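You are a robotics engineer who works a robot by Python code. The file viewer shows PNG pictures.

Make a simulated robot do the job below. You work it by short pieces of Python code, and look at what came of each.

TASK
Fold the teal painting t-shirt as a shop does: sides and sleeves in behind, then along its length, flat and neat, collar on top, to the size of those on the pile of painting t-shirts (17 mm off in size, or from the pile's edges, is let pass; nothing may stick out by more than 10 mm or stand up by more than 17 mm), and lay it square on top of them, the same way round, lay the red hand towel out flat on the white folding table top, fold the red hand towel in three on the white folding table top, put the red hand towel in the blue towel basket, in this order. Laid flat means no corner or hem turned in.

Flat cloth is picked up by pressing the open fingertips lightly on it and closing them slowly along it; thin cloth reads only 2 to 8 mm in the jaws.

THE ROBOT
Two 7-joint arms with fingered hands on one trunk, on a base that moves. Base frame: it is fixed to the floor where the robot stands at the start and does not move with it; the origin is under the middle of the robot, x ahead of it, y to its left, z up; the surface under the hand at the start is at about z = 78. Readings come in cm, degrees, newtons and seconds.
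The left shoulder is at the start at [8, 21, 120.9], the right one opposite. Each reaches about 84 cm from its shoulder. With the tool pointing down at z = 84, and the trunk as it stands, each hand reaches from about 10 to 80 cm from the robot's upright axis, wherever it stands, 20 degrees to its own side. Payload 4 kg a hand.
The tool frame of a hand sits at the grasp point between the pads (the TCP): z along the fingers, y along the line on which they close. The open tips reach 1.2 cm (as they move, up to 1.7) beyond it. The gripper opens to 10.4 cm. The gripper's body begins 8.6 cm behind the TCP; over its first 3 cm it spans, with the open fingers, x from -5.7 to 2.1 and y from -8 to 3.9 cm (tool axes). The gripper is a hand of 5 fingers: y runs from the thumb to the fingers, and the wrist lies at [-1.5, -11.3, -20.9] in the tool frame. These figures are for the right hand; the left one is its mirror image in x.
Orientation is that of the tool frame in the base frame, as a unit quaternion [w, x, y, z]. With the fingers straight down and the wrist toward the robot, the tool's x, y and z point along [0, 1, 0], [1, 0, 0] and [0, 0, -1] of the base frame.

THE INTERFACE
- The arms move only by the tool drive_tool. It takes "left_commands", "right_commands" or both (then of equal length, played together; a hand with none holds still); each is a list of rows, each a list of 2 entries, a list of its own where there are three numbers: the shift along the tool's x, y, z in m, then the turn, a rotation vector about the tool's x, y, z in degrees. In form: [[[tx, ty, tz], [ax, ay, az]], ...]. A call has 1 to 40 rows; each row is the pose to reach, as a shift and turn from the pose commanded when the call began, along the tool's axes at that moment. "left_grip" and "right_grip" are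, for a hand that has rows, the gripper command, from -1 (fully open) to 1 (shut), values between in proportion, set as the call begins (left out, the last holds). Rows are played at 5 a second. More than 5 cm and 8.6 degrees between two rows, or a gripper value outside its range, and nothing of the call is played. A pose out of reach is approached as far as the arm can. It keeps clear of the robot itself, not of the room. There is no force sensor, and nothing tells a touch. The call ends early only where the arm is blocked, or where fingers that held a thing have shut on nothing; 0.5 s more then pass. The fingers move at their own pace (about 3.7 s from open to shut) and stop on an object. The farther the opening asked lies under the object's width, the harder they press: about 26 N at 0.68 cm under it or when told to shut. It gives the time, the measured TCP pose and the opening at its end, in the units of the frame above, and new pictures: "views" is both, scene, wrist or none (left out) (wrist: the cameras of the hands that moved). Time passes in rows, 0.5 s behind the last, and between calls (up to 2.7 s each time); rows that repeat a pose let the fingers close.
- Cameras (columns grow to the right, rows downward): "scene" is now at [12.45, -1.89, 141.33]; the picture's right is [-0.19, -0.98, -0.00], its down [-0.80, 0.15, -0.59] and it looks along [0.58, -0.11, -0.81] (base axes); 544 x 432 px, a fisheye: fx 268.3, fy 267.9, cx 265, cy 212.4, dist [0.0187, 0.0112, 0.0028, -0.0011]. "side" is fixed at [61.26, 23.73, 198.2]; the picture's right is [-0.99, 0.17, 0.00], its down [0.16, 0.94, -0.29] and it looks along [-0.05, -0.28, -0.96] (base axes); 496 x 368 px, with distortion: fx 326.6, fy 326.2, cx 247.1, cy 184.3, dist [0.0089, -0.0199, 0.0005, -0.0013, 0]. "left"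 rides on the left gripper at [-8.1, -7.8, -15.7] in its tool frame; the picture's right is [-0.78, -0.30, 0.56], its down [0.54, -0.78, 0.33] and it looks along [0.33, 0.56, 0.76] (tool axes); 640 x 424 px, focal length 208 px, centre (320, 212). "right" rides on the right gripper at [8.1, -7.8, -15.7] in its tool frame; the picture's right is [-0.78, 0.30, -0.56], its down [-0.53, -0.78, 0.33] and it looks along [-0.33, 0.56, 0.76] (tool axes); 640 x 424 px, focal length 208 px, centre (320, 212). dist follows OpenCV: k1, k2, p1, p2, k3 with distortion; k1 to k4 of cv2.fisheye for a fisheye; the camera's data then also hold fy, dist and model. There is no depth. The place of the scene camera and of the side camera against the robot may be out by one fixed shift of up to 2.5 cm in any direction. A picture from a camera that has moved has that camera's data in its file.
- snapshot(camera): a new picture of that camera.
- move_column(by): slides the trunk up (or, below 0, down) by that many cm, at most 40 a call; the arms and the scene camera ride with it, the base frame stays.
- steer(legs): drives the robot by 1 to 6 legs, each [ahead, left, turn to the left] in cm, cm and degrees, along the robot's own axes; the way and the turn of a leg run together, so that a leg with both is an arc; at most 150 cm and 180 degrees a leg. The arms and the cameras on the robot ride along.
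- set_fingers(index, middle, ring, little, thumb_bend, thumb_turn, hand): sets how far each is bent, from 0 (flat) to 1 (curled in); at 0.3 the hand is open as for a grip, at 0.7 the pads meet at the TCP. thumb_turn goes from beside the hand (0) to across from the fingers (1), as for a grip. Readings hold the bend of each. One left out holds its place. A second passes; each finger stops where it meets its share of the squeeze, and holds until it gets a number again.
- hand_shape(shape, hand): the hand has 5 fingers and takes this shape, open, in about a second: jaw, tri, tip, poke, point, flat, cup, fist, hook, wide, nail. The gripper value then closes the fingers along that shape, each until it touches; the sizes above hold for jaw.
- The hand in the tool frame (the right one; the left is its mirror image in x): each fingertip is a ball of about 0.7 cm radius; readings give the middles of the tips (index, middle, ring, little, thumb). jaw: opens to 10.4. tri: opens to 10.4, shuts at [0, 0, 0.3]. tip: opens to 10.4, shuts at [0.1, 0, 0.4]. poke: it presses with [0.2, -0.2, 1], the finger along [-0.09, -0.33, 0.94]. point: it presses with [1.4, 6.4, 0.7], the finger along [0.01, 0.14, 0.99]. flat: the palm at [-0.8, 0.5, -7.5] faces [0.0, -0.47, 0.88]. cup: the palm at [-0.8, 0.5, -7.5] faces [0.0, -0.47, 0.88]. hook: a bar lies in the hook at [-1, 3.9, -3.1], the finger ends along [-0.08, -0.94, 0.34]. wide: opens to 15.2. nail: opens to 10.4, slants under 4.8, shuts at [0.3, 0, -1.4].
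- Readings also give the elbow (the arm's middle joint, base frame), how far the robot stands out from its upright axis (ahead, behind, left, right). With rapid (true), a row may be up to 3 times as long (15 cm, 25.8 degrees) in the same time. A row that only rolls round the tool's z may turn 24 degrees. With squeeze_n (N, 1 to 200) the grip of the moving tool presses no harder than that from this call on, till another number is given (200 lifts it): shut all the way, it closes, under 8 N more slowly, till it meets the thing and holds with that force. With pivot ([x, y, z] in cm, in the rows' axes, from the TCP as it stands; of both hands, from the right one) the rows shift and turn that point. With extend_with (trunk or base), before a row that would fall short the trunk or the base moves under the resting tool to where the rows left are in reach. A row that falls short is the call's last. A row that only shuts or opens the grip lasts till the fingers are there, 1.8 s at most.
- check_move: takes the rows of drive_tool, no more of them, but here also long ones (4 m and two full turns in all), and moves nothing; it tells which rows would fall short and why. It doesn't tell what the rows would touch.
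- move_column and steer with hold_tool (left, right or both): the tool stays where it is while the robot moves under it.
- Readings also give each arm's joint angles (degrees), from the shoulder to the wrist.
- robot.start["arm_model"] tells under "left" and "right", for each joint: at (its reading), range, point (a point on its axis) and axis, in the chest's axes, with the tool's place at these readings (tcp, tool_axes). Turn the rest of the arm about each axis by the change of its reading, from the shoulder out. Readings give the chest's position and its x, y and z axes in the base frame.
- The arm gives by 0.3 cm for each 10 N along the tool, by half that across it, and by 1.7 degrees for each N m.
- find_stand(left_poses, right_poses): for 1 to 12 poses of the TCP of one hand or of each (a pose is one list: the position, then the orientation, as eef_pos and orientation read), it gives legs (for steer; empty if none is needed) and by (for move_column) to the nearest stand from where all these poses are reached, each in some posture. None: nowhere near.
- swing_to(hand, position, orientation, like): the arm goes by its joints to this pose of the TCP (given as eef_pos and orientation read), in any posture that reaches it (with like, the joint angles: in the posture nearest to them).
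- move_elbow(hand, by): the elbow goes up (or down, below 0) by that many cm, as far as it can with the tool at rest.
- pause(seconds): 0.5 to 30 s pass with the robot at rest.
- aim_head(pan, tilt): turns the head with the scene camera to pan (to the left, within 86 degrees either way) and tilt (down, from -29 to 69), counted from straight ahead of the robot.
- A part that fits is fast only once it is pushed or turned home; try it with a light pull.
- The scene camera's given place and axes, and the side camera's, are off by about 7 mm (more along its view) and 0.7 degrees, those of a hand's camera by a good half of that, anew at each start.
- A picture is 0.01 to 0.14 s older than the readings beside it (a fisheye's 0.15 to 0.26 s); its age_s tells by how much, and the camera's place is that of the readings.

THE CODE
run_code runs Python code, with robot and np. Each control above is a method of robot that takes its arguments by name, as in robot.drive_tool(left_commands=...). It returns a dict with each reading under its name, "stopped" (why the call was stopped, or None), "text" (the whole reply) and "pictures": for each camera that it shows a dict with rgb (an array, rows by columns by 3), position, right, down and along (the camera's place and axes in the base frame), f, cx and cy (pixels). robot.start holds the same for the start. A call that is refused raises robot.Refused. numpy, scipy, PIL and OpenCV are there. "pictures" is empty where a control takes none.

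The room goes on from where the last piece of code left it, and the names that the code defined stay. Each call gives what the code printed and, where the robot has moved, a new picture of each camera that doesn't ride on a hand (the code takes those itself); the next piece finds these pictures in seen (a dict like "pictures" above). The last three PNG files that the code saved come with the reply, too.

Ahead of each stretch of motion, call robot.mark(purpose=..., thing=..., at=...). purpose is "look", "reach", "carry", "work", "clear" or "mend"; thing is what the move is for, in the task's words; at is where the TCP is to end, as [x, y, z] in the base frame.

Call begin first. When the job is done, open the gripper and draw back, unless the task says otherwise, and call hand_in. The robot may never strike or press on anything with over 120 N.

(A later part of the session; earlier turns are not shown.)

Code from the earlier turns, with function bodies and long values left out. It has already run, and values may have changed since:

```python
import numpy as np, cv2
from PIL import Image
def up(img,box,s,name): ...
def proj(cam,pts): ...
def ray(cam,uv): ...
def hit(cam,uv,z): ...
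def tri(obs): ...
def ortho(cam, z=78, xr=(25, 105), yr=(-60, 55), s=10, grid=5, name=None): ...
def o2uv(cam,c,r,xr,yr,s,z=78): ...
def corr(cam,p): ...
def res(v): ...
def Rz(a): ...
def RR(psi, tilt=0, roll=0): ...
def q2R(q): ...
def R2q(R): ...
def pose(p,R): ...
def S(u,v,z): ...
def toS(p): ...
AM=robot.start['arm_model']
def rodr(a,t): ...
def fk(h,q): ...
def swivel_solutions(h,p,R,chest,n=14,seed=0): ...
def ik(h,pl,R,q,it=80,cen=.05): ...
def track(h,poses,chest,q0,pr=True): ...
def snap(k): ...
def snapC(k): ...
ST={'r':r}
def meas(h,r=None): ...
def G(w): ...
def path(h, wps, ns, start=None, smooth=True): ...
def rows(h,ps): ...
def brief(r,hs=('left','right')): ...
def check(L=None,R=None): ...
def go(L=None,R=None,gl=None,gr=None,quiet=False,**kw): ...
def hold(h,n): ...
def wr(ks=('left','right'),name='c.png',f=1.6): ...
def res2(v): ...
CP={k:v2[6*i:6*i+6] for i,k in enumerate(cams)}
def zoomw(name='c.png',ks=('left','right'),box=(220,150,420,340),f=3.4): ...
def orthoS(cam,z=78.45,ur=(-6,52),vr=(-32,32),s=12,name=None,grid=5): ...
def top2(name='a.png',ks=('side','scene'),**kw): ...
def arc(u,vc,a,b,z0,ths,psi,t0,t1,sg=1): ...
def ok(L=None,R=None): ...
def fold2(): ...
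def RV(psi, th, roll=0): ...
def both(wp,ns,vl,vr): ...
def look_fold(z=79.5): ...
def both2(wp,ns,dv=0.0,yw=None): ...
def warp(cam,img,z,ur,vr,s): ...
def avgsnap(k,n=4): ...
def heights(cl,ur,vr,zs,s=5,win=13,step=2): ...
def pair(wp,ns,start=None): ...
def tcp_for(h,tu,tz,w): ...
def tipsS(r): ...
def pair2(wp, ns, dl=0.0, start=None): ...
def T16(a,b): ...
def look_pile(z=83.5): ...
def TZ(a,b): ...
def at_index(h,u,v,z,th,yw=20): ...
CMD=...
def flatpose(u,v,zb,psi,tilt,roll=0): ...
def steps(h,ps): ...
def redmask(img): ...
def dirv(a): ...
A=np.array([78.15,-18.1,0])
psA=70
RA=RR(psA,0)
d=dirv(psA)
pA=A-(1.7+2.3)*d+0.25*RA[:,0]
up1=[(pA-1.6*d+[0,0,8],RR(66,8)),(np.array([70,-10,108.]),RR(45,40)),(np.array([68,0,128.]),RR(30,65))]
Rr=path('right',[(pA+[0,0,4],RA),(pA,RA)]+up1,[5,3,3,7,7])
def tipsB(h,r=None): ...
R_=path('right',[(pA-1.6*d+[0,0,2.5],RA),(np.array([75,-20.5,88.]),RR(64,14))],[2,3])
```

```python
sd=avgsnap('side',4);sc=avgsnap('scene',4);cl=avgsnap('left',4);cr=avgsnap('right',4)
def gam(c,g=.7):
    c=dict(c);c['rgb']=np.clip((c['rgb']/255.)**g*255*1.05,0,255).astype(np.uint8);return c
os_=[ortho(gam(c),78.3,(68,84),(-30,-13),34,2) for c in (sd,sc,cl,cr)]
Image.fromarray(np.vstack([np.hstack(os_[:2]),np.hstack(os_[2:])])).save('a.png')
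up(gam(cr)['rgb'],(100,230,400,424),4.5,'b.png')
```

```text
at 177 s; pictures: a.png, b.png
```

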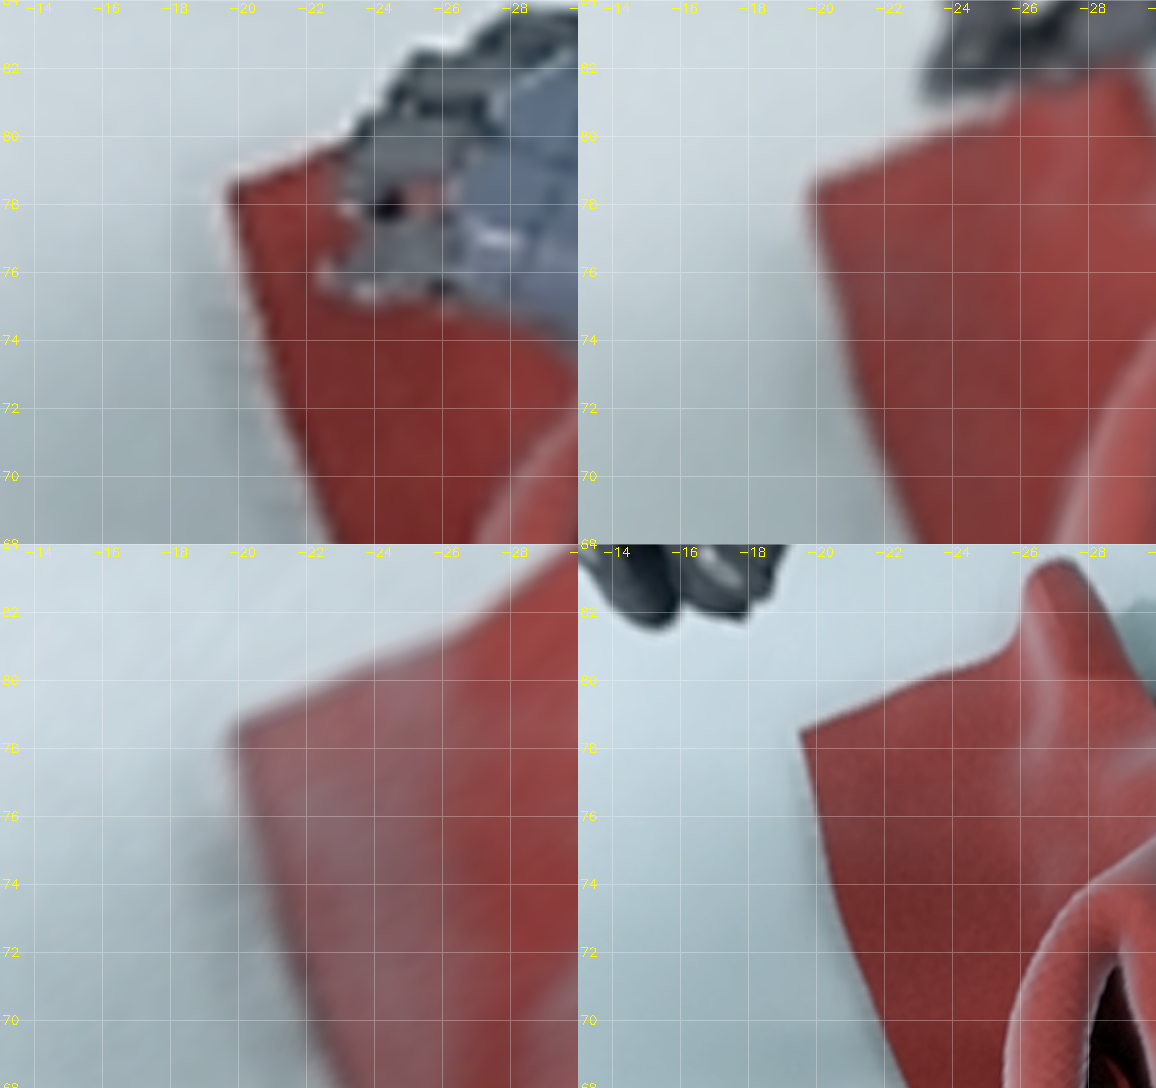

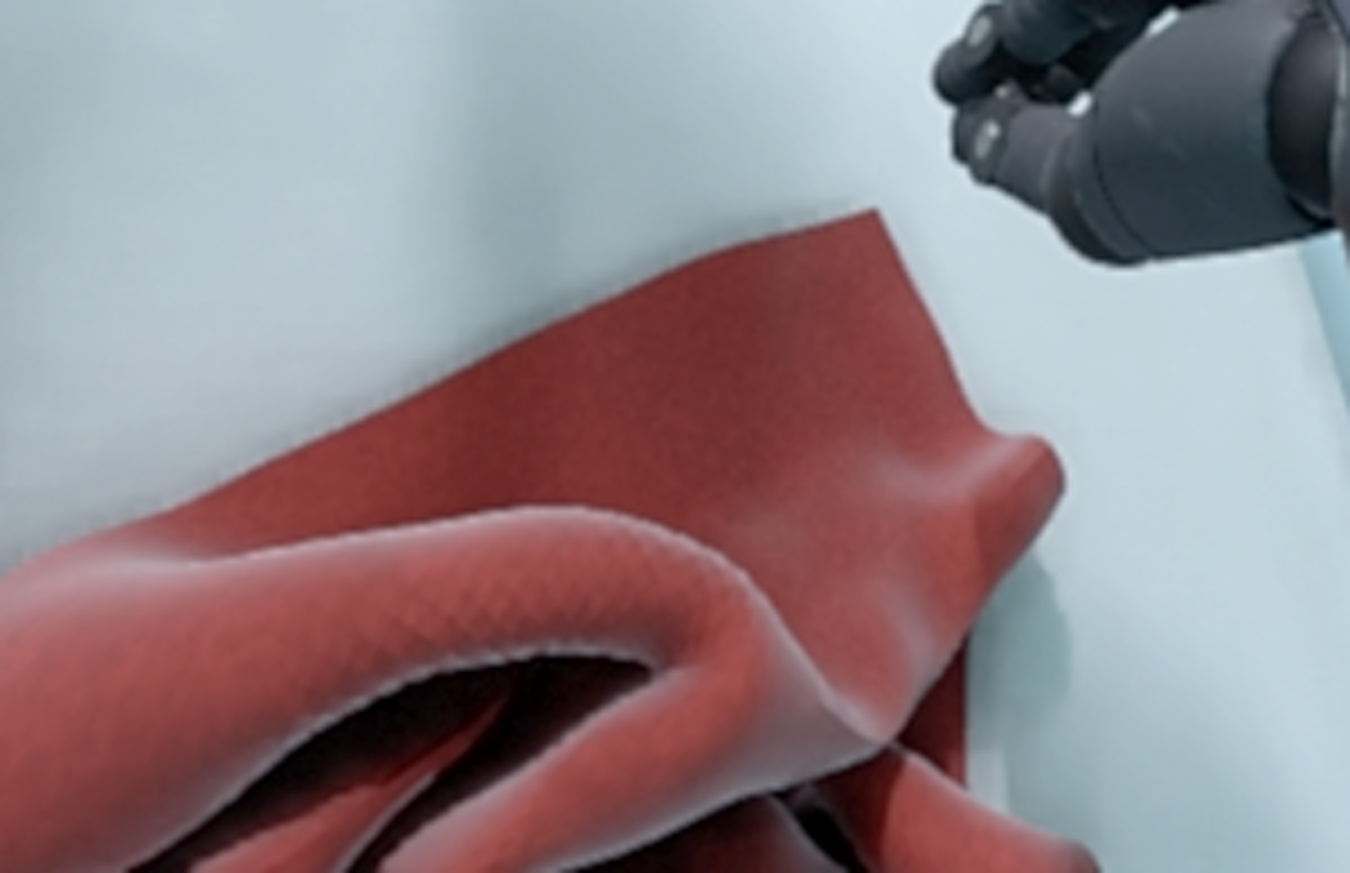

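```python
A=np.array([78.45,-19.5,0]);psA=63;RA=RR(psA,0);d=dirv(psA);w=5.6
pA=A-(1.9+w/2+.7)*d+0.25*RA[:,0];pA[2]=79.0
robot.mark(purpose='mend',thing='red hand towel (pinch the corner again)',at=[float(x) for x in pA])
R_=path('right',[(pA+[0,0,3],RA),(pA,RA)],[7,3])
print(steps('right',R_),ok(None,R_))
r=go(None,R_,gr=G(w));print(tipsB('right'))
Pa=snap('right')
R_=path('right',[(pA-w/2*d,RA)],[9]);R_+= [R_[-1]]*3
r=go(None,R_,gr=1);print(tipsB('right'))
Pb=snap('right');Pl=snap('left')
Image.fromarray(np.vstack([cv2.resize(gam(c)['rgb'][170:360,200:440],None,fx=4,fy=4,interpolation=cv2.INTER_CUBIC) for c in (Pa,Pb)])).save('a.png')
up(gam(Pl)['rgb'],(280,110,430,230),6,'b.png')
```

```text
(np.float64(1.17), np.float64(2.01)) (True, 'every row is in reach')
t 179.9 stopped None chest z 120.76
  right [ 75.83 -24.19  79.52] dev [0.05 0.01 0.52] [-0.5 -0.1 -0.2] w 5.6 bend [0.48, 0.49, 0.48, 0.49, 0.49, 1.0] q [  52   80 -122   60  -38   44   96] el [47.1, -40.3, 116.7]
    tips z [79.1  79.15 79.51 80.76 79.16] y [3.48, 3.53, 3.58, 3.68, -3.73]
[[ 76.9 -20.8  79.1]
 [ 78.4 -21.6  79.2]
 [ 79.9 -22.3  79.5]
 [ 81.3 -22.9  80.8]
 [ 74.2 -27.6  79.2]]
t 182.8 stopped None chest z 120.74
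  right [ 74.64 -26.7   79.56] dev [ 0.14 -0.01  0.56] [-0.3 -0.2 -0.1] w 0.0 bend [0.67, 0.73, 0.72, 0.72, 0.68, 1.0] q [  56   80 -121   60  -38   46   93] el [45.5, -41.3, 116.6]
    tips z [79.05 79.28 79.56 80.78 79.25] y [0.63, -0.36, -0.01, 0.24, -0.98]
[[ 74.2 -25.8  79.1]
 [ 75.4 -27.5  79.3]
 [ 77.  -27.9  79.6]
 [ 78.6 -28.4  80.8]
 [ 74.1 -27.5  79.3]]
at 183 s; pictures: scene, side, a.png, b.png
```

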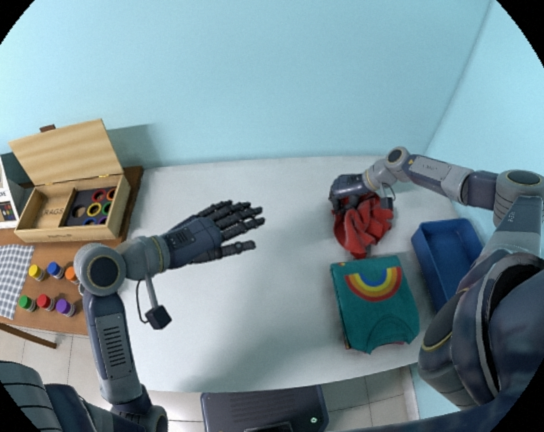

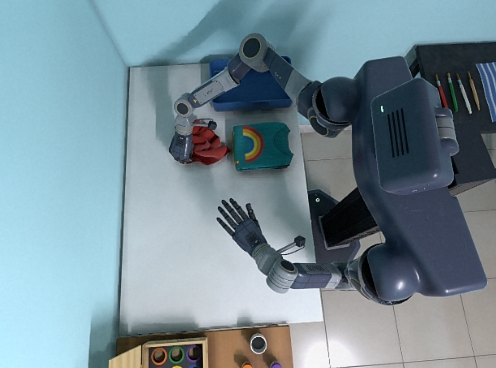

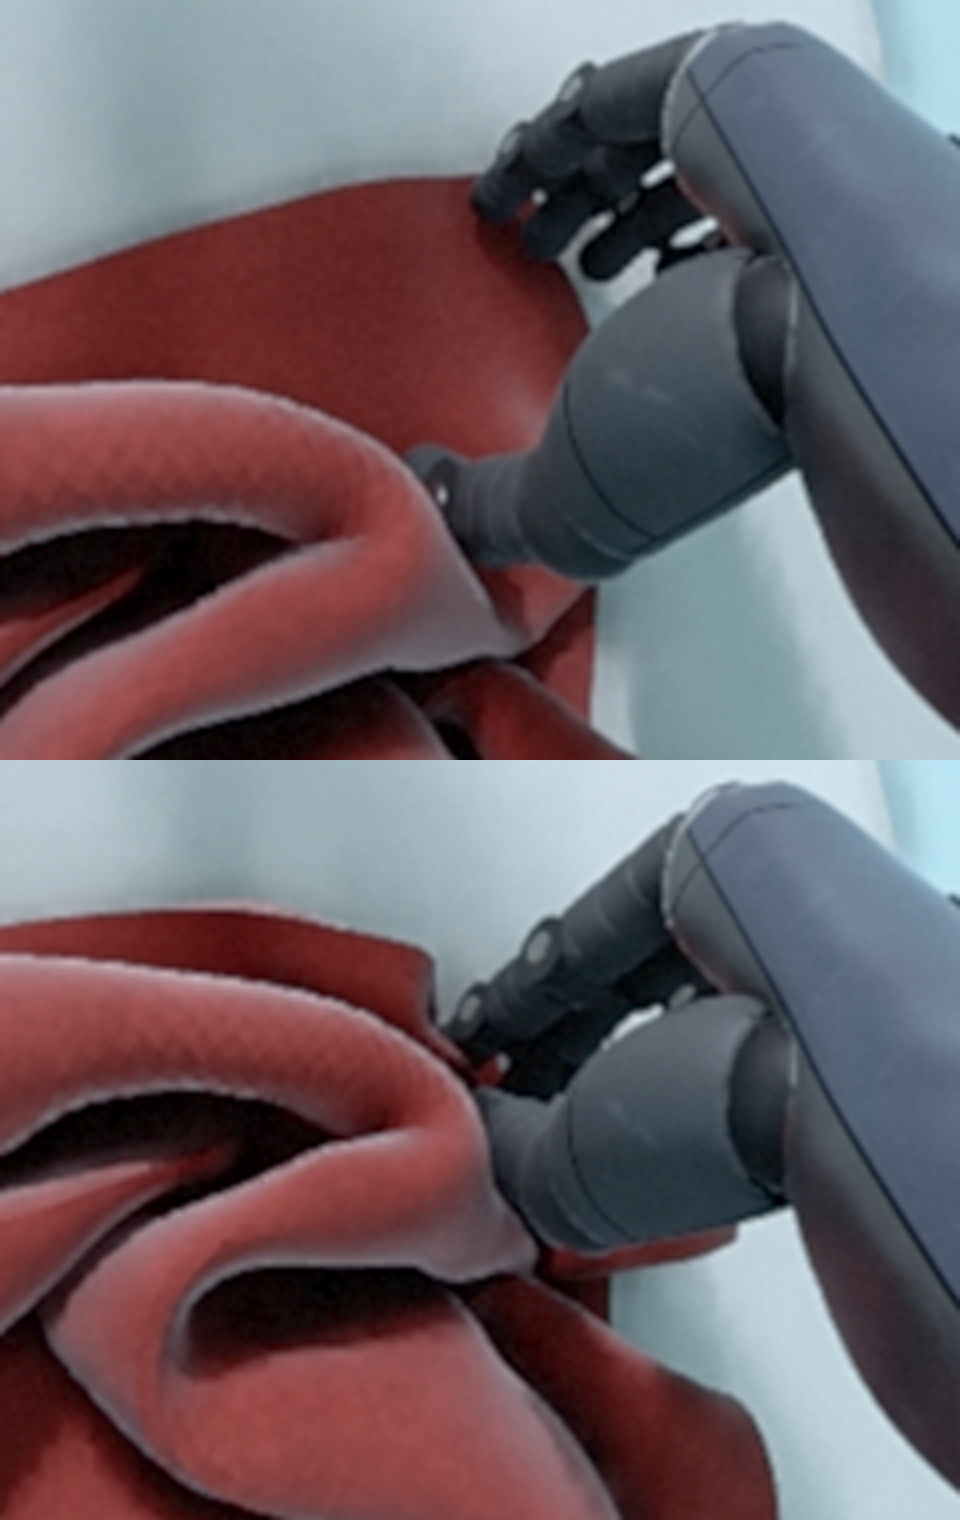

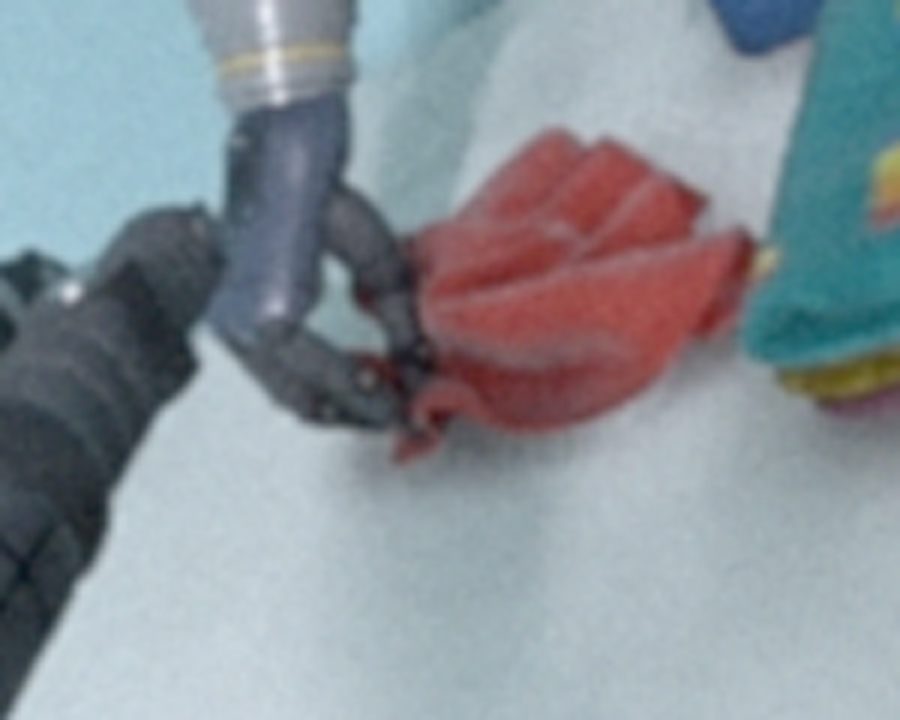

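```python
p0,_=CMD['right']
robot.mark(purpose='carry',thing='red hand towel',at=[75,-23,89])
R_=path('right',[(p0+[0,0,2.5],RA),(np.array([75,-23,89.]),RR(60,14))],[3,3])
r=go(None,R_)
P4=wr()
```

```text
t 184.7 stopped None chest z 120.73
  right [ 75.01 -23.03  89.02] dev [ 0.01 -0.03  0.02] [-0.   0.1 -0.4] w 0.0 bend [0.65, 0.74, 0.72, 0.72, 0.69, 1.0] q [  65   85 -113   73  -31   45   95] el [41.1, -43.7, 118.7]
    tips z [88.7  88.93 89.   90.24 88.62] y [0.7, -0.43, -0.01, 0.24, -0.85]
at 185 s; pictures: scene, side, c.png
```

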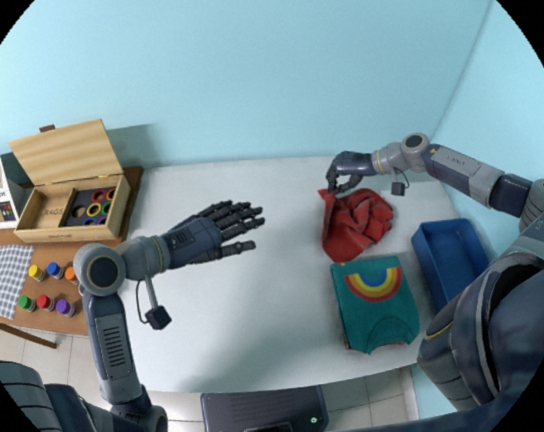

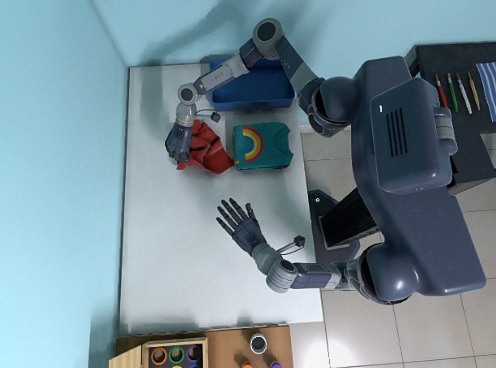

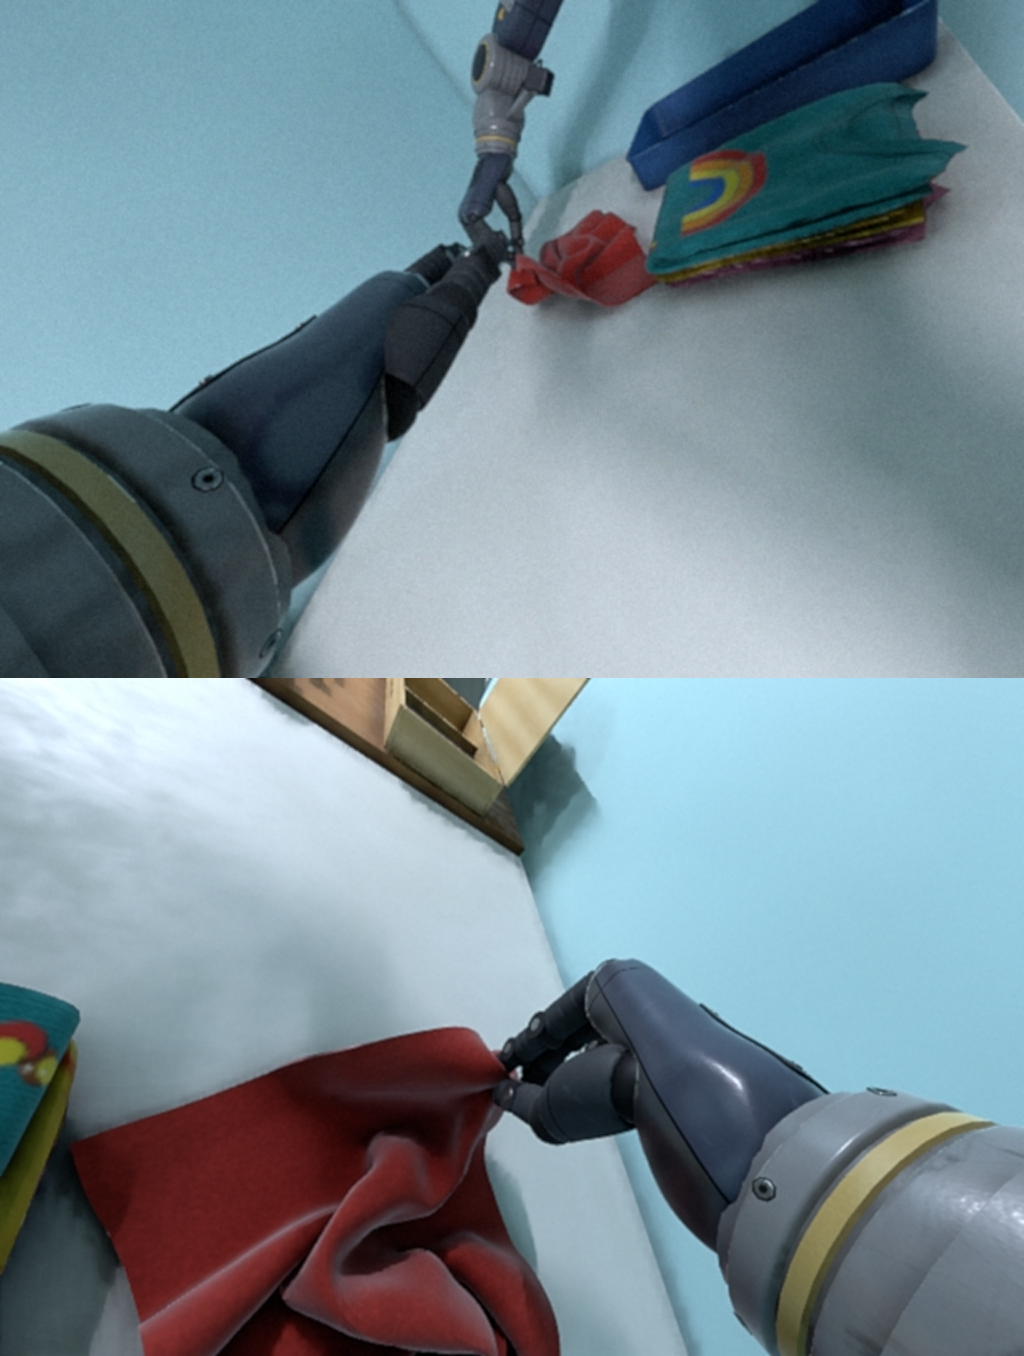

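```python
sd=snapC('side');sc=snapC('scene');cl=corr(P4['left'],CP['left']);cr=corr(P4['right'],CP['right'])
os_=[ortho(gam(c),78.4,(52,86),(-48,-12),17,5) for c in (sd,sc,cl,cr)]
Image.fromarray(np.vstack([np.hstack(os_[:2]),np.hstack(os_[2:])])).save('a.png')
Image.fromarray(np.hstack([cv2.resize(gam(cl)['rgb'][120:210,300:420],None,fx=7,fy=7,interpolation=cv2.INTER_CUBIC),cv2.resize(gam(sc)['rgb'][178:268,305:405],None,fx=7,fy=7,interpolation=cv2.INTER_CUBIC)])).save('b.png')
up(gam(cr)['rgb'],(30,190,380,424),4,'c.png')
```

```text
at 185 s; pictures: a.png, b.png, c.png
```

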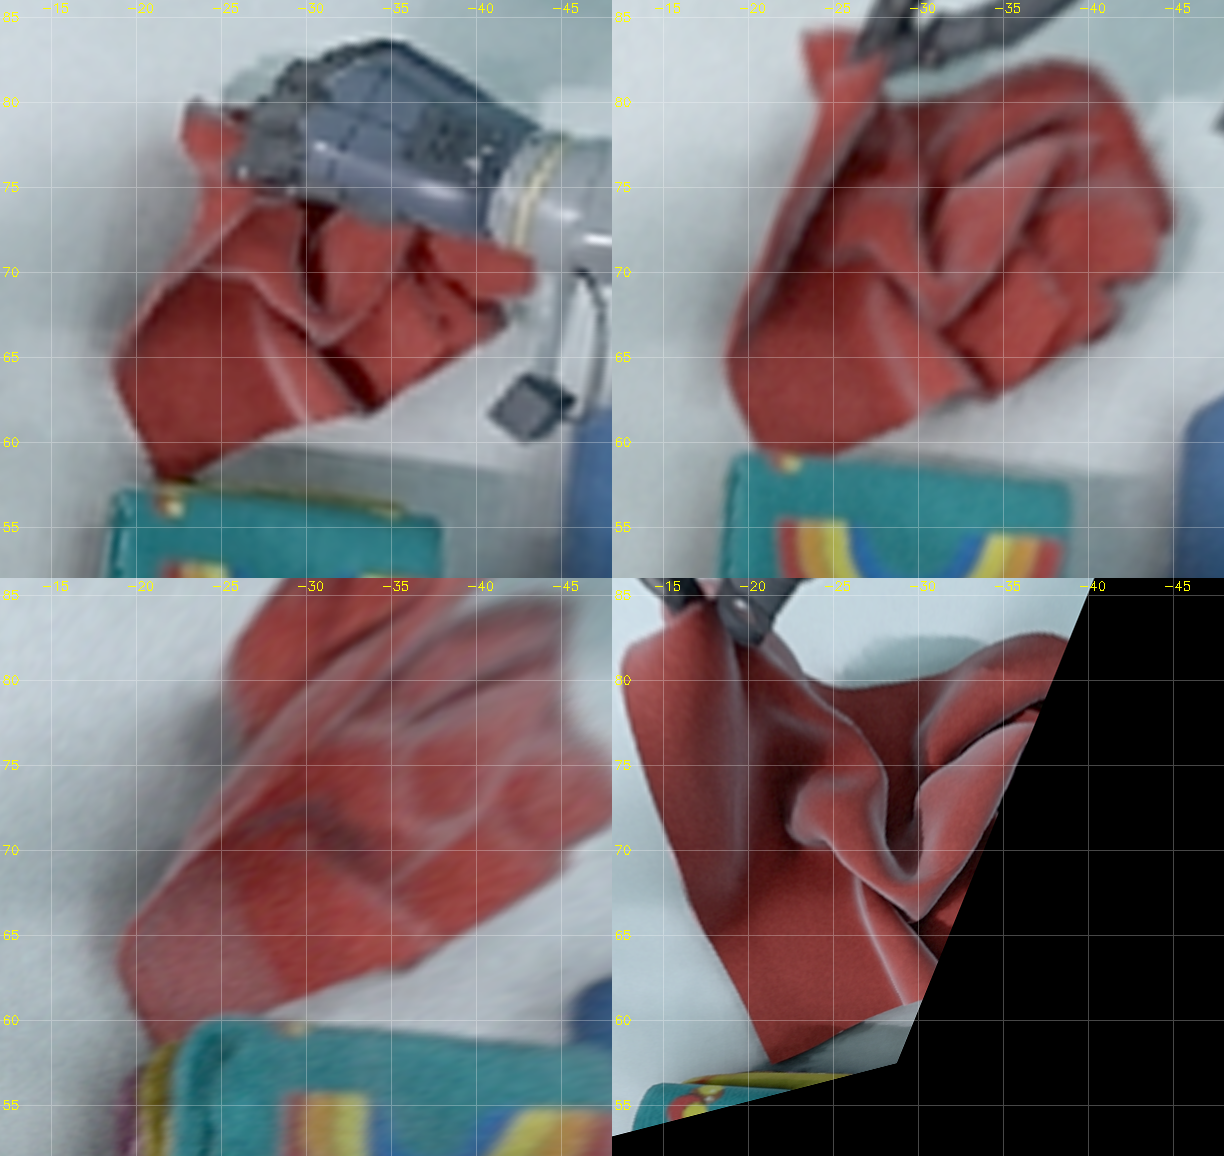

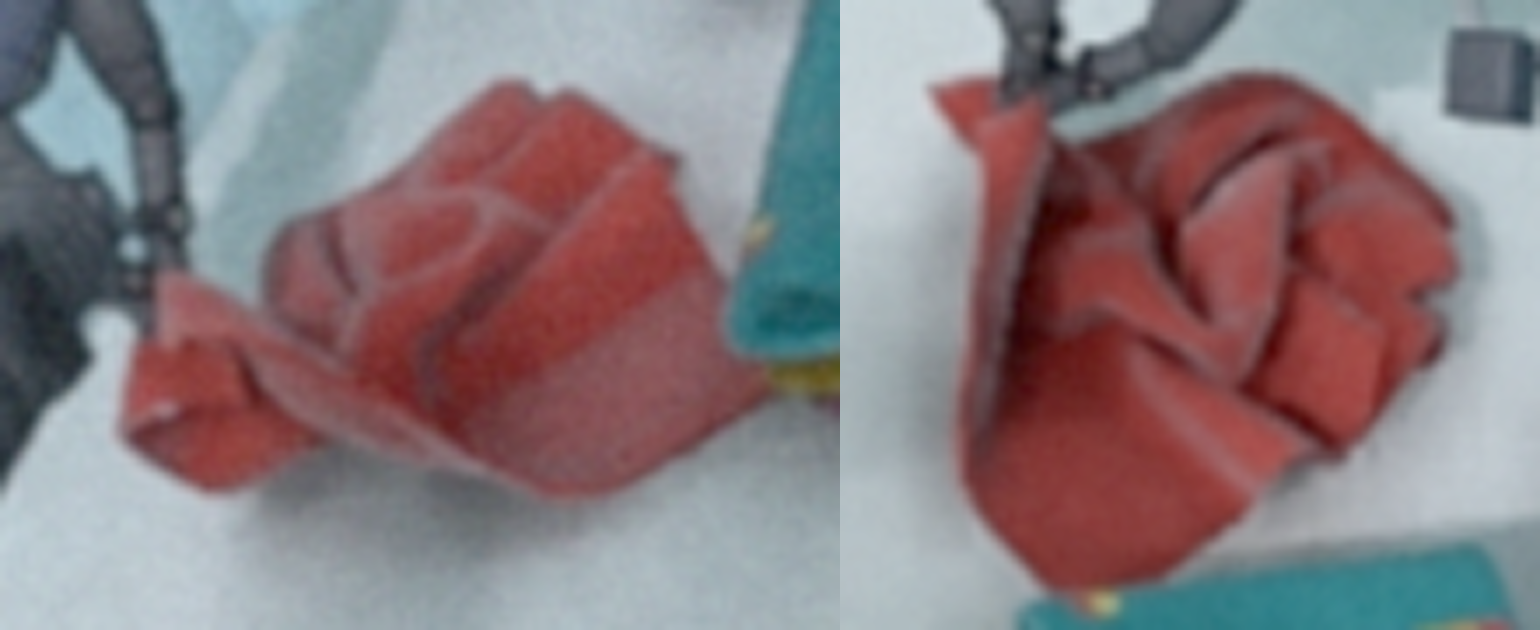

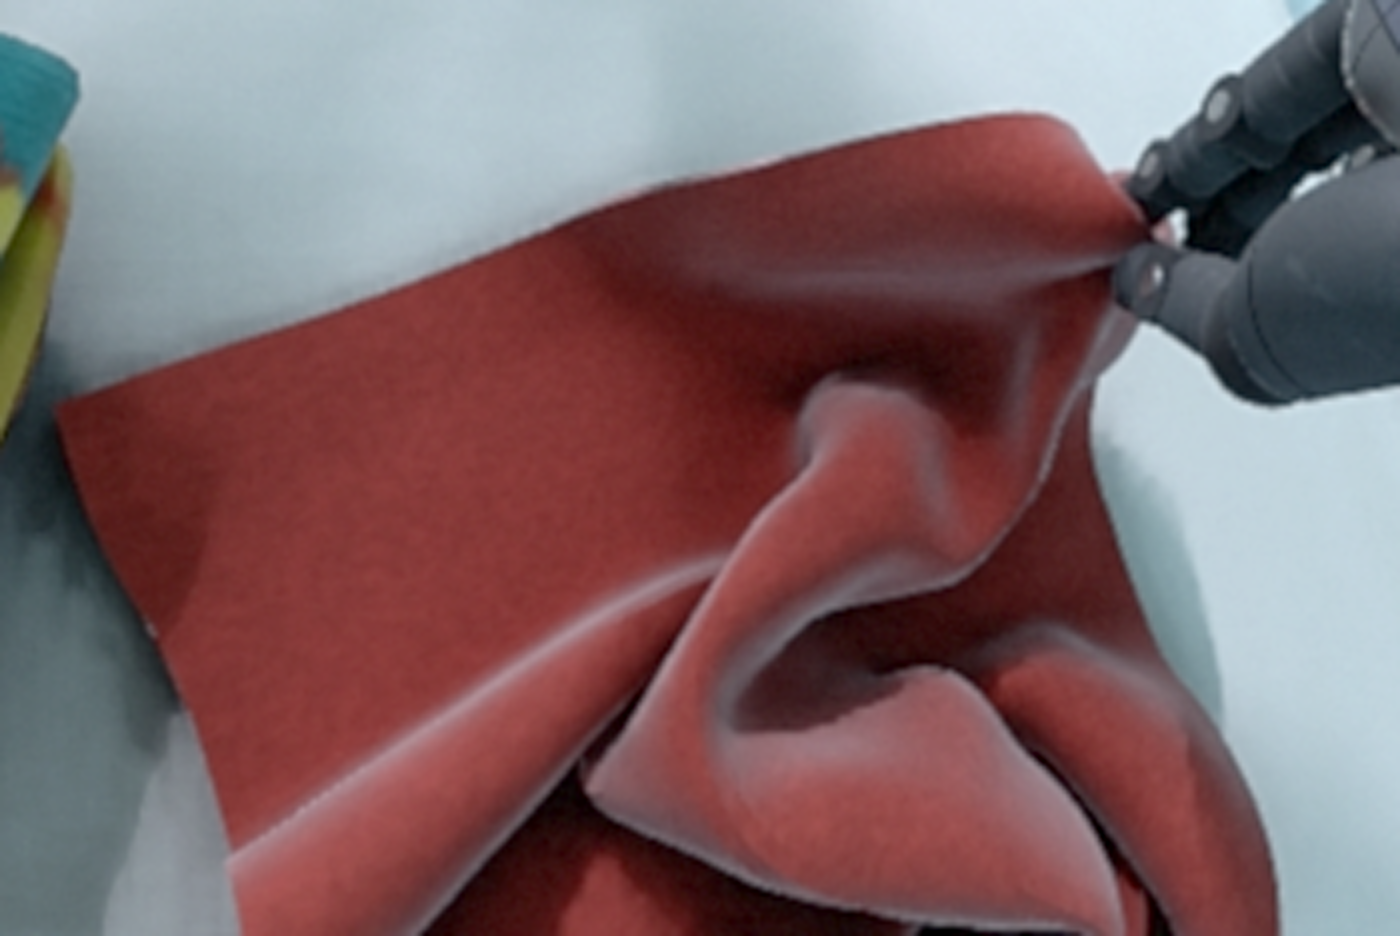

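```python
robot.mark(purpose='carry',thing='red hand towel (draw it clear of the pile)',at=[84,-6,86])
R_=path('right',[(np.array([79,-16,87.5]),RR(61,12)),(np.array([84,-6,86.]),RR(62,10))],[4,5])
L=path('left',[(np.array([59,4,90.]),RR(-28,4))],[9])
print(steps('right',R_),steps('left',L),ok(L,R_))
track('right',R_[2::3],ST['r']['chest position'],ST['r']['right_joint angles'])
track('left',L[2::3],ST['r']['chest position'],ST['r']['left_joint angles'])
if ok(L,R_)[0]:
    r=robot.hand_shape(shape='jaw',hand='left');ST['r']=r
    r=go(L,R_,gl=G(5.6))
    P4=wr()
```

```text
(np.float64(2.35), np.float64(0.56)) (np.float64(0.61), np.float64(4.26)) (True, 'every row is in reach')
r [ 78. -18.  88.] err 0.0 [ 58  70 -94  69 -61  51 112] elbow [ 43. -41. 111.] margin 49@1
r [ 81. -12.  87.] err 0.0 [ 47  66 -88  64 -71  51 119] elbow [ 47. -37. 109.] margin 53@7
r [84. -6. 86.] err 0.0 [ 34  66 -85  56 -74  48 123] elbow [ 52. -33. 109.] margin 49@7
l [58.  5. 93.] err 0.0 [-50  -1  30 128  26 -79 -24] elbow [28. 27. 91.] margin 19@4
l [59.  5. 92.] err 0.0 [-46   1  16 126   8 -80  -7] elbow [29. 27. 91.] margin 21@4
l [59.  4. 90.] err 0.0 [-45   5   6 121  -7 -86   8] elbow [30. 26. 91.] margin 25@4
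t 188.9 stopped None chest z 120.75
  left [58.98  3.91 90.07] dev [-0.02 -0.09  0.07] [-0.1 -0.1  0.1] w 5.57 bend [0.48, 0.49, 0.48, 0.49, 0.49, 1.0] q [-81   7  44 122  -9 -85   5] el [28.9, 23.9, 90.8]
    tips z [89.93 89.92 90.18 91.59 89.53] y [3.5, 3.55, 3.63, 3.89, -3.59]
  right [84.03 -5.99 86.01] dev [0.03 0.01 0.01] [ 0.  -0.1 -0.4] w 0.0 bend [0.65, 0.74, 0.72, 0.72, 0.69, 1.0] q [  32   83 -116   58  -32   34  109] el [54.6, -33.1, 118.0]
    tips z [85.64 85.95 86.   87.24 85.66] y [0.7, -0.43, -0.01, 0.24, -0.85]
at 189 s; pictures: scene, side, c.png
```

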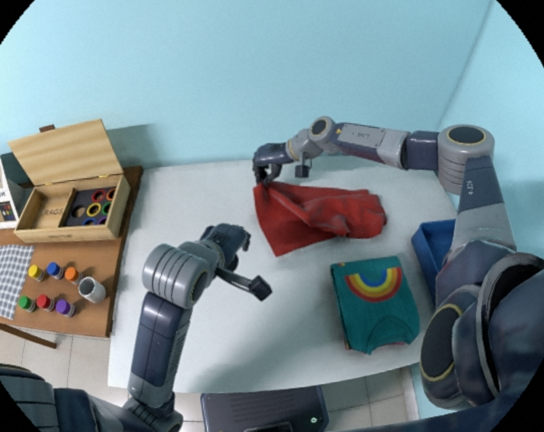

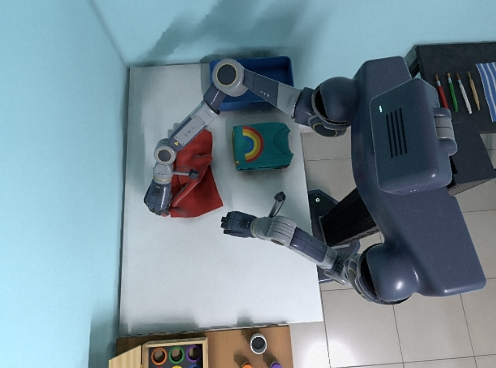

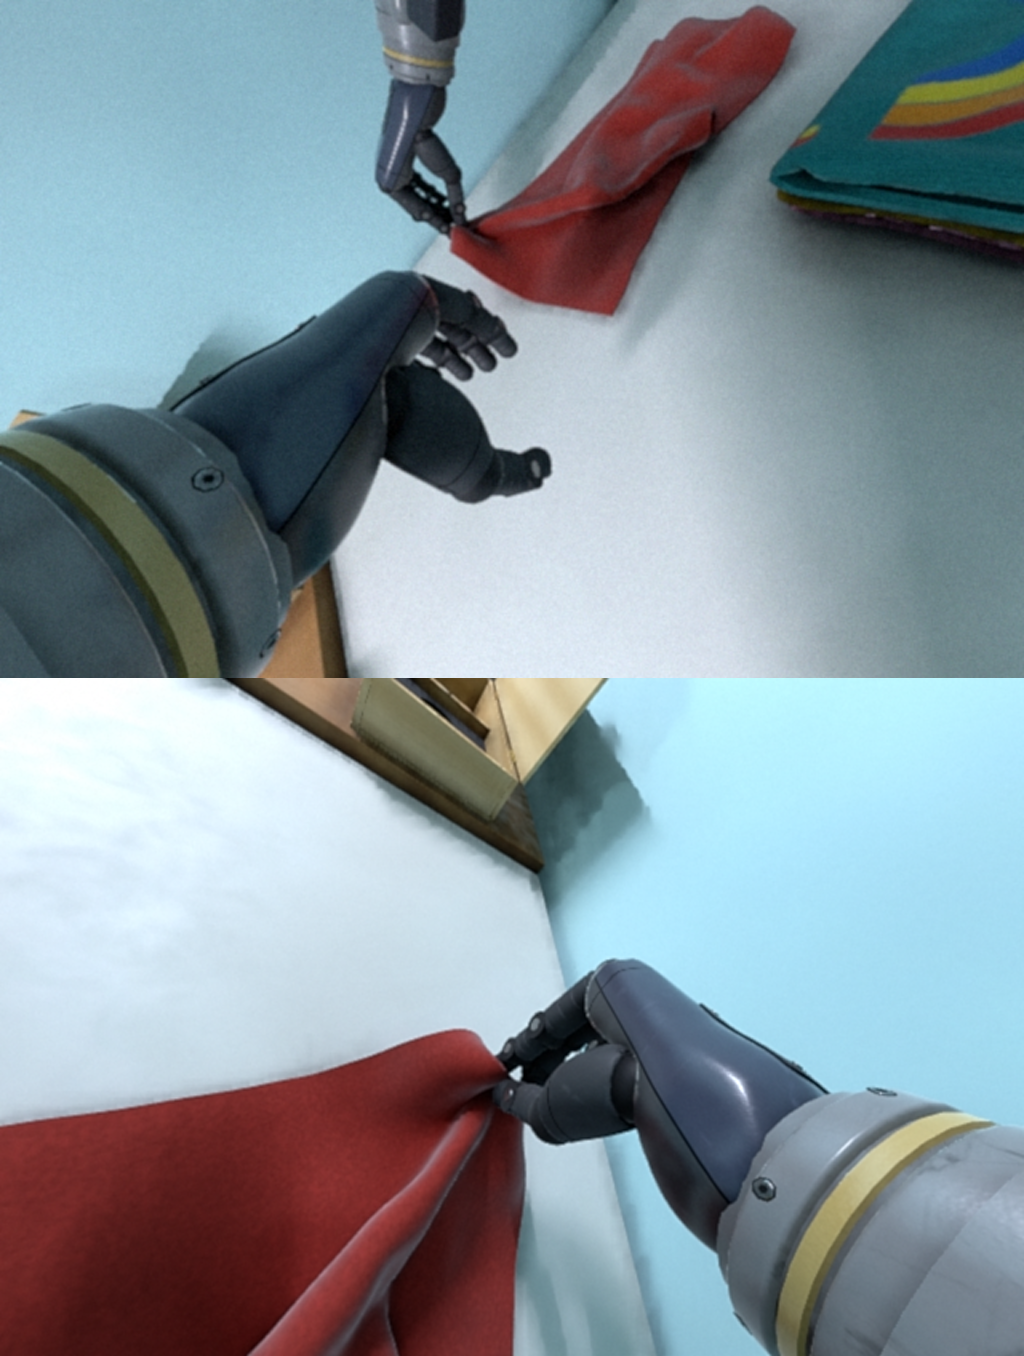

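```python
sd=snapC('side');sc=snapC('scene');cl=corr(P4['left'],CP['left']);cr=corr(P4['right'],CP['right'])
os_=[ortho(gam(c),78.4,(54,94),(-48,2),14,5) for c in (sd,sc)]
Image.fromarray(np.hstack(os_)).save('a.png')
os_=[ortho(gam(c),78.4,(58,72),(-16,-2),34,2) for c in (sd,sc,cl)]
Image.fromarray(np.hstack(os_)).save('b.png')
```

```text
at 189 s; pictures: a.png, b.png
```

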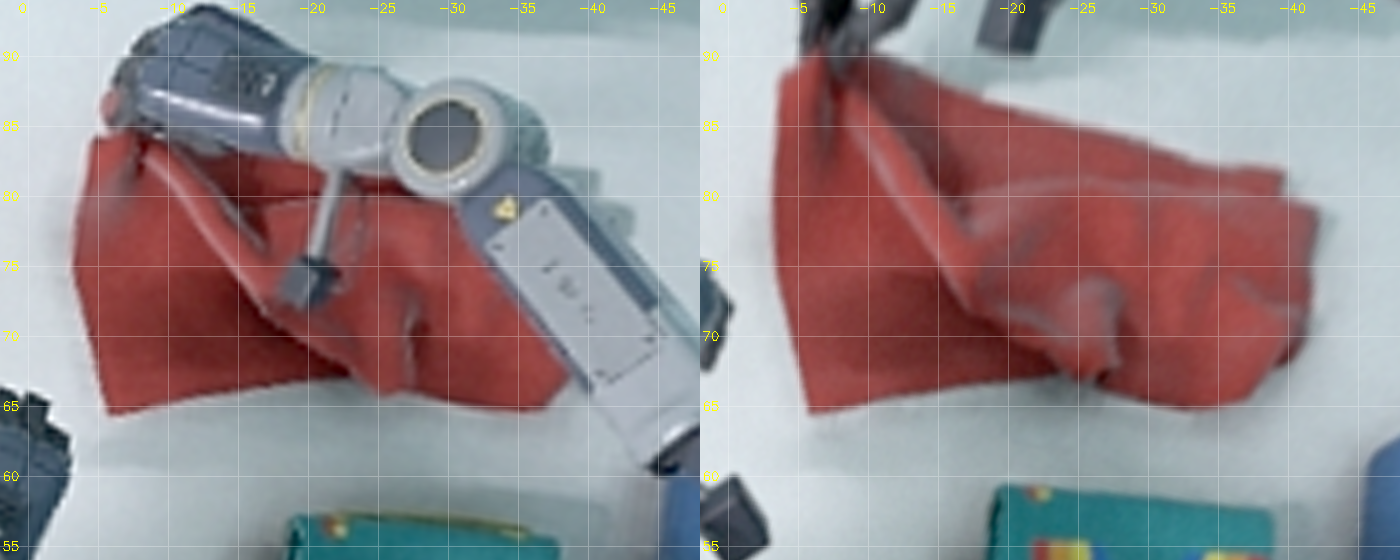

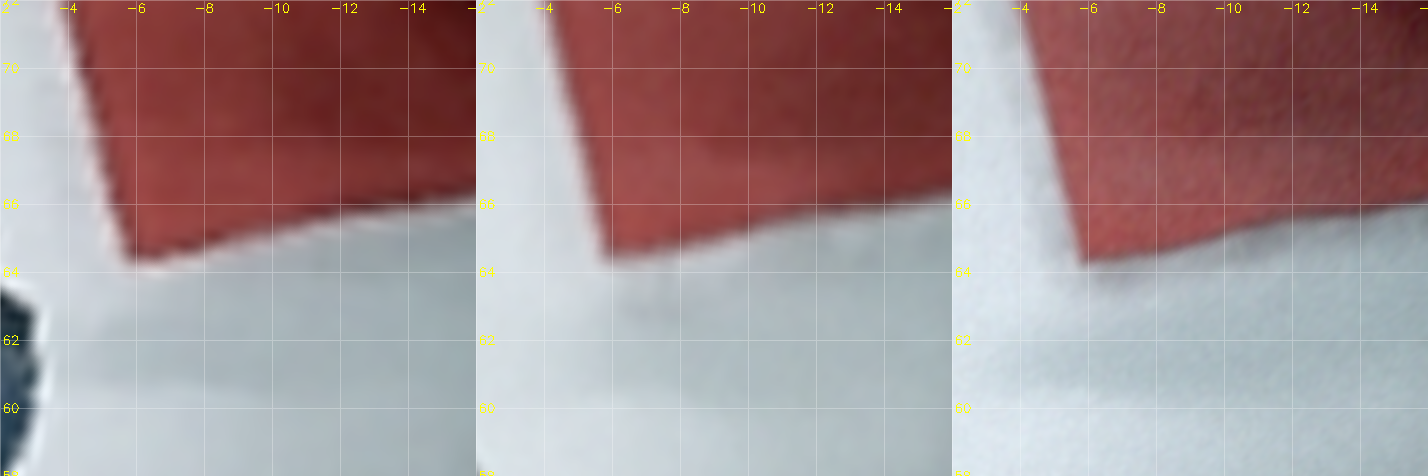

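```python
B=np.array([64.25,-5.8,0]);psB=-33;RB=RR(psB,0);d=dirv(psB);w=5.6
pB=B+(1.7+3.6)*d;pB[2]=79.0
robot.mark(purpose='reach',thing='red hand towel (second corner)',at=[float(x) for x in pB])
L=path('left',[(pB+[-1,1,3.5],RB),(pB,RB)],[5,3])
print(steps('left',L),ok(L))
r=go(L);print(tipsB('left'))
Pa=snap('left')
L=path('left',[(pB+w/2*d,RB)],[9]);L+=[L[-1]]*3
r=go(L,gl=1);print(tipsB('left'))
Pb=snap('left')
Image.fromarray(np.vstack([cv2.resize(gam(c)['rgb'][150:340,200:470],None,fx=4,fy=4,interpolation=cv2.INTER_CUBIC) for c in (Pa,Pb)])).save('a.png')
```

```text
(np.float64(4.55), np.float64(1.28)) (True, 'every row is in reach')
t 191.4 stopped None chest z 120.76
  left [68.7  -8.8  79.43] dev [ 0.01 -0.11  0.43] [-0.1 -0.3  0.1] w 5.57 bend [0.49, 0.5, 0.48, 0.49, 0.48, 1.0] q [-68  30  38  74 -17 -61  -3] el [34.0, 13.0, 94.1]
    tips z [79.06 79.07 79.3  80.71 79.13] y [3.5, 3.37, 3.63, 3.89, -3.59]
[[ 71.3 -11.2  79.1]
 [ 72.1  -9.7  79.1]
 [ 73.2  -8.5  79.3]
 [ 74.3  -7.2  80.7]
 [ 65.7  -6.9  79.1]]
t 194.1 stopped None chest z 120.81
  left [ 71.05 -10.39  79.5 ] dev [ 0.01 -0.18  0.5 ] [ 0.  -0.3  0.1] w 0.0 bend [0.69, 0.7, 0.72, 0.72, 0.7, 1.0] q [-65  36  39  67 -19 -58  -5] el [35.7, 10.8, 95.6]
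    tips z [78.99 79.14 79.46 80.66 79.07] y [0.36, 0.44, -0.01, 0.21, -1.26]
[[ 71.1 -11.   79. ]
 [ 72.   -9.7  79.1]
 [ 72.6  -8.   79.5]
 [ 73.6  -6.9  80.7]
 [ 70.   -9.6  79.1]]
at 194 s; pictures: scene, side, a.png
```

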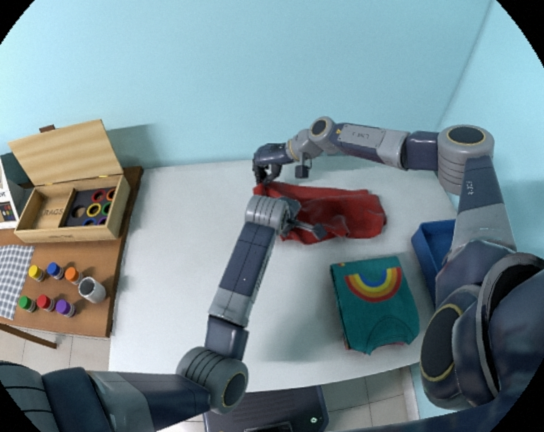

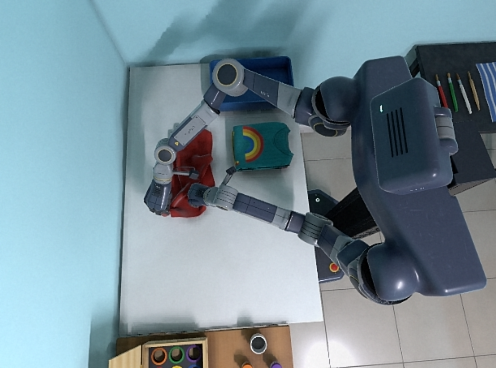

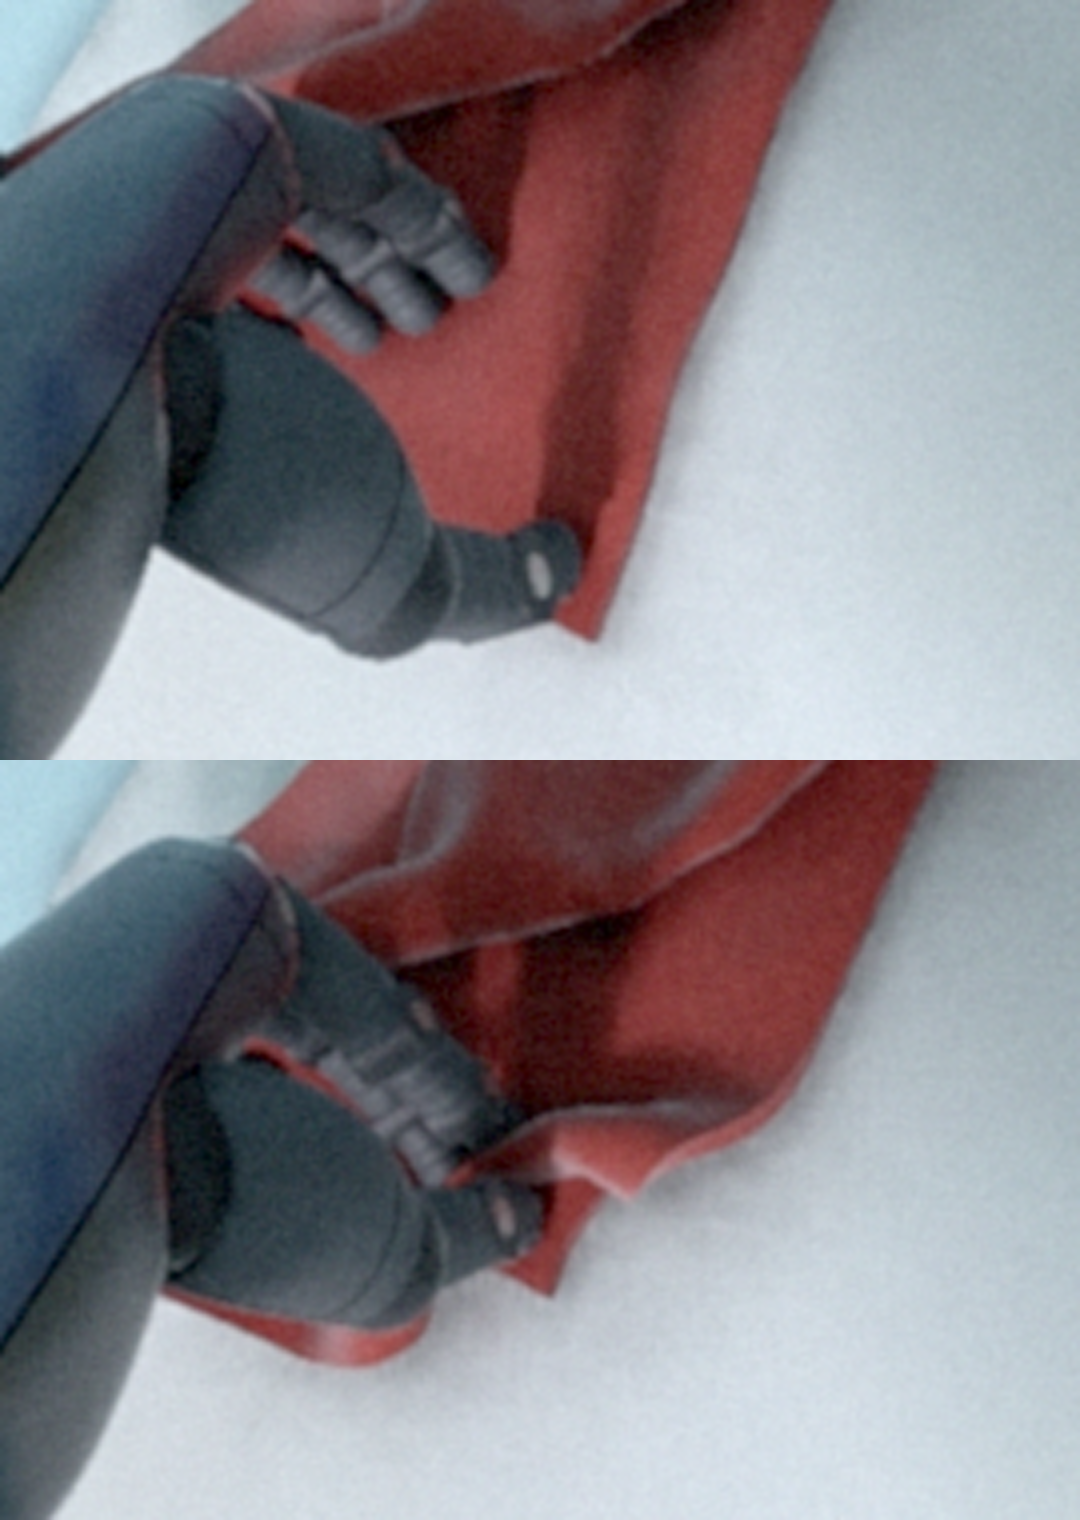

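```python
def P3(*a): return np.array(a,float)
def plan2(wl,wr_,ns,pr=True,every=3):
    L=path('left',wl,ns);R_=path('right',wr_,ns)
    if pr:
        print(steps('left',L),steps('right',R_),ok(L,R_))
        print('sep',np.round([np.linalg.norm(a[0]-b[0]) for a,b in zip(L,R_)],1))
        if every:
            track('left',L[every-1::every],ST['r']['chest position'],ST['r']['left_joint angles'])
            track('right',R_[every-1::every],ST['r']['chest position'],ST['r']['right_joint angles'])
    return L,R_
L,R_=plan2([(P3(70,-10.5,83),RR(-33,2)),(P3(68,-12,92),RR(-36,12)),(P3(67,-17,121),RR(-42,38))],
           [(P3(84,-7,87),RR(62,11)),(P3(83.8,-10.5,93),RR(60,15)),(P3(83.3,-18,121),RR(52,38))],[3,3,9])
```

```text
(np.float64(3.42), np.float64(3.48)) (np.float64(3.89), np.float64(2.7)) (True, 'every row is in reach')
sep [15.2 15.  15.  15.2 15.6 15.9 16.  16.1 16.2 16.3 16.3 16.4 16.4 16.4
 16.3]
l [ 70. -10.  83.] err 0.0 [-58  32  23  74 -14 -65   3] elbow [37. 14. 94.] margin 49@1
l [ 68. -12.  92.] err 0.0 [-53  30   9  89 -11 -70   6] elbow [38. 15. 94.] margin 44@6
l [ 67. -14. 101.] err 0.0 [-51  35   3  97 -10 -75   7] elbow [40. 14. 95.] margin 39@6
l [ 67. -15. 111.] err 0.0 [-50  45   0 100  -9 -79   7] elbow [43. 11. 98.] margin 36@6
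l [ 67. -17. 121.] err 0.0 [-50  56  -2  98  -8 -80   6] elbow [ 45.   8. 103.] margin 35@6
r [84. -7. 87.] err 0.0 [ 36  72 -94  57 -62  45 119] elbow [ 52. -34. 112.] margin 52@2
r [ 84. -10.  93.] err 0.0 [ 44  74 -88  63 -63  49 121] elbow [ 49. -37. 112.] margin 50@2
r [ 84. -13. 101.] err 0.0 [ 52  79 -85  69 -55  50 121] elbow [ 47. -40. 115.] margin 45@2
r [ 83. -16. 110.] err 0.0 [ 58  86 -82  72 -43  50 121] elbow [ 44. -42. 119.] margin 37@2
r [ 83. -18. 121.] err 0.0 [ 61  94 -75  70 -35  52 124] elbow [ 43. -43. 123.] margin 29@2
at 194 s; pictures: scene, side
```

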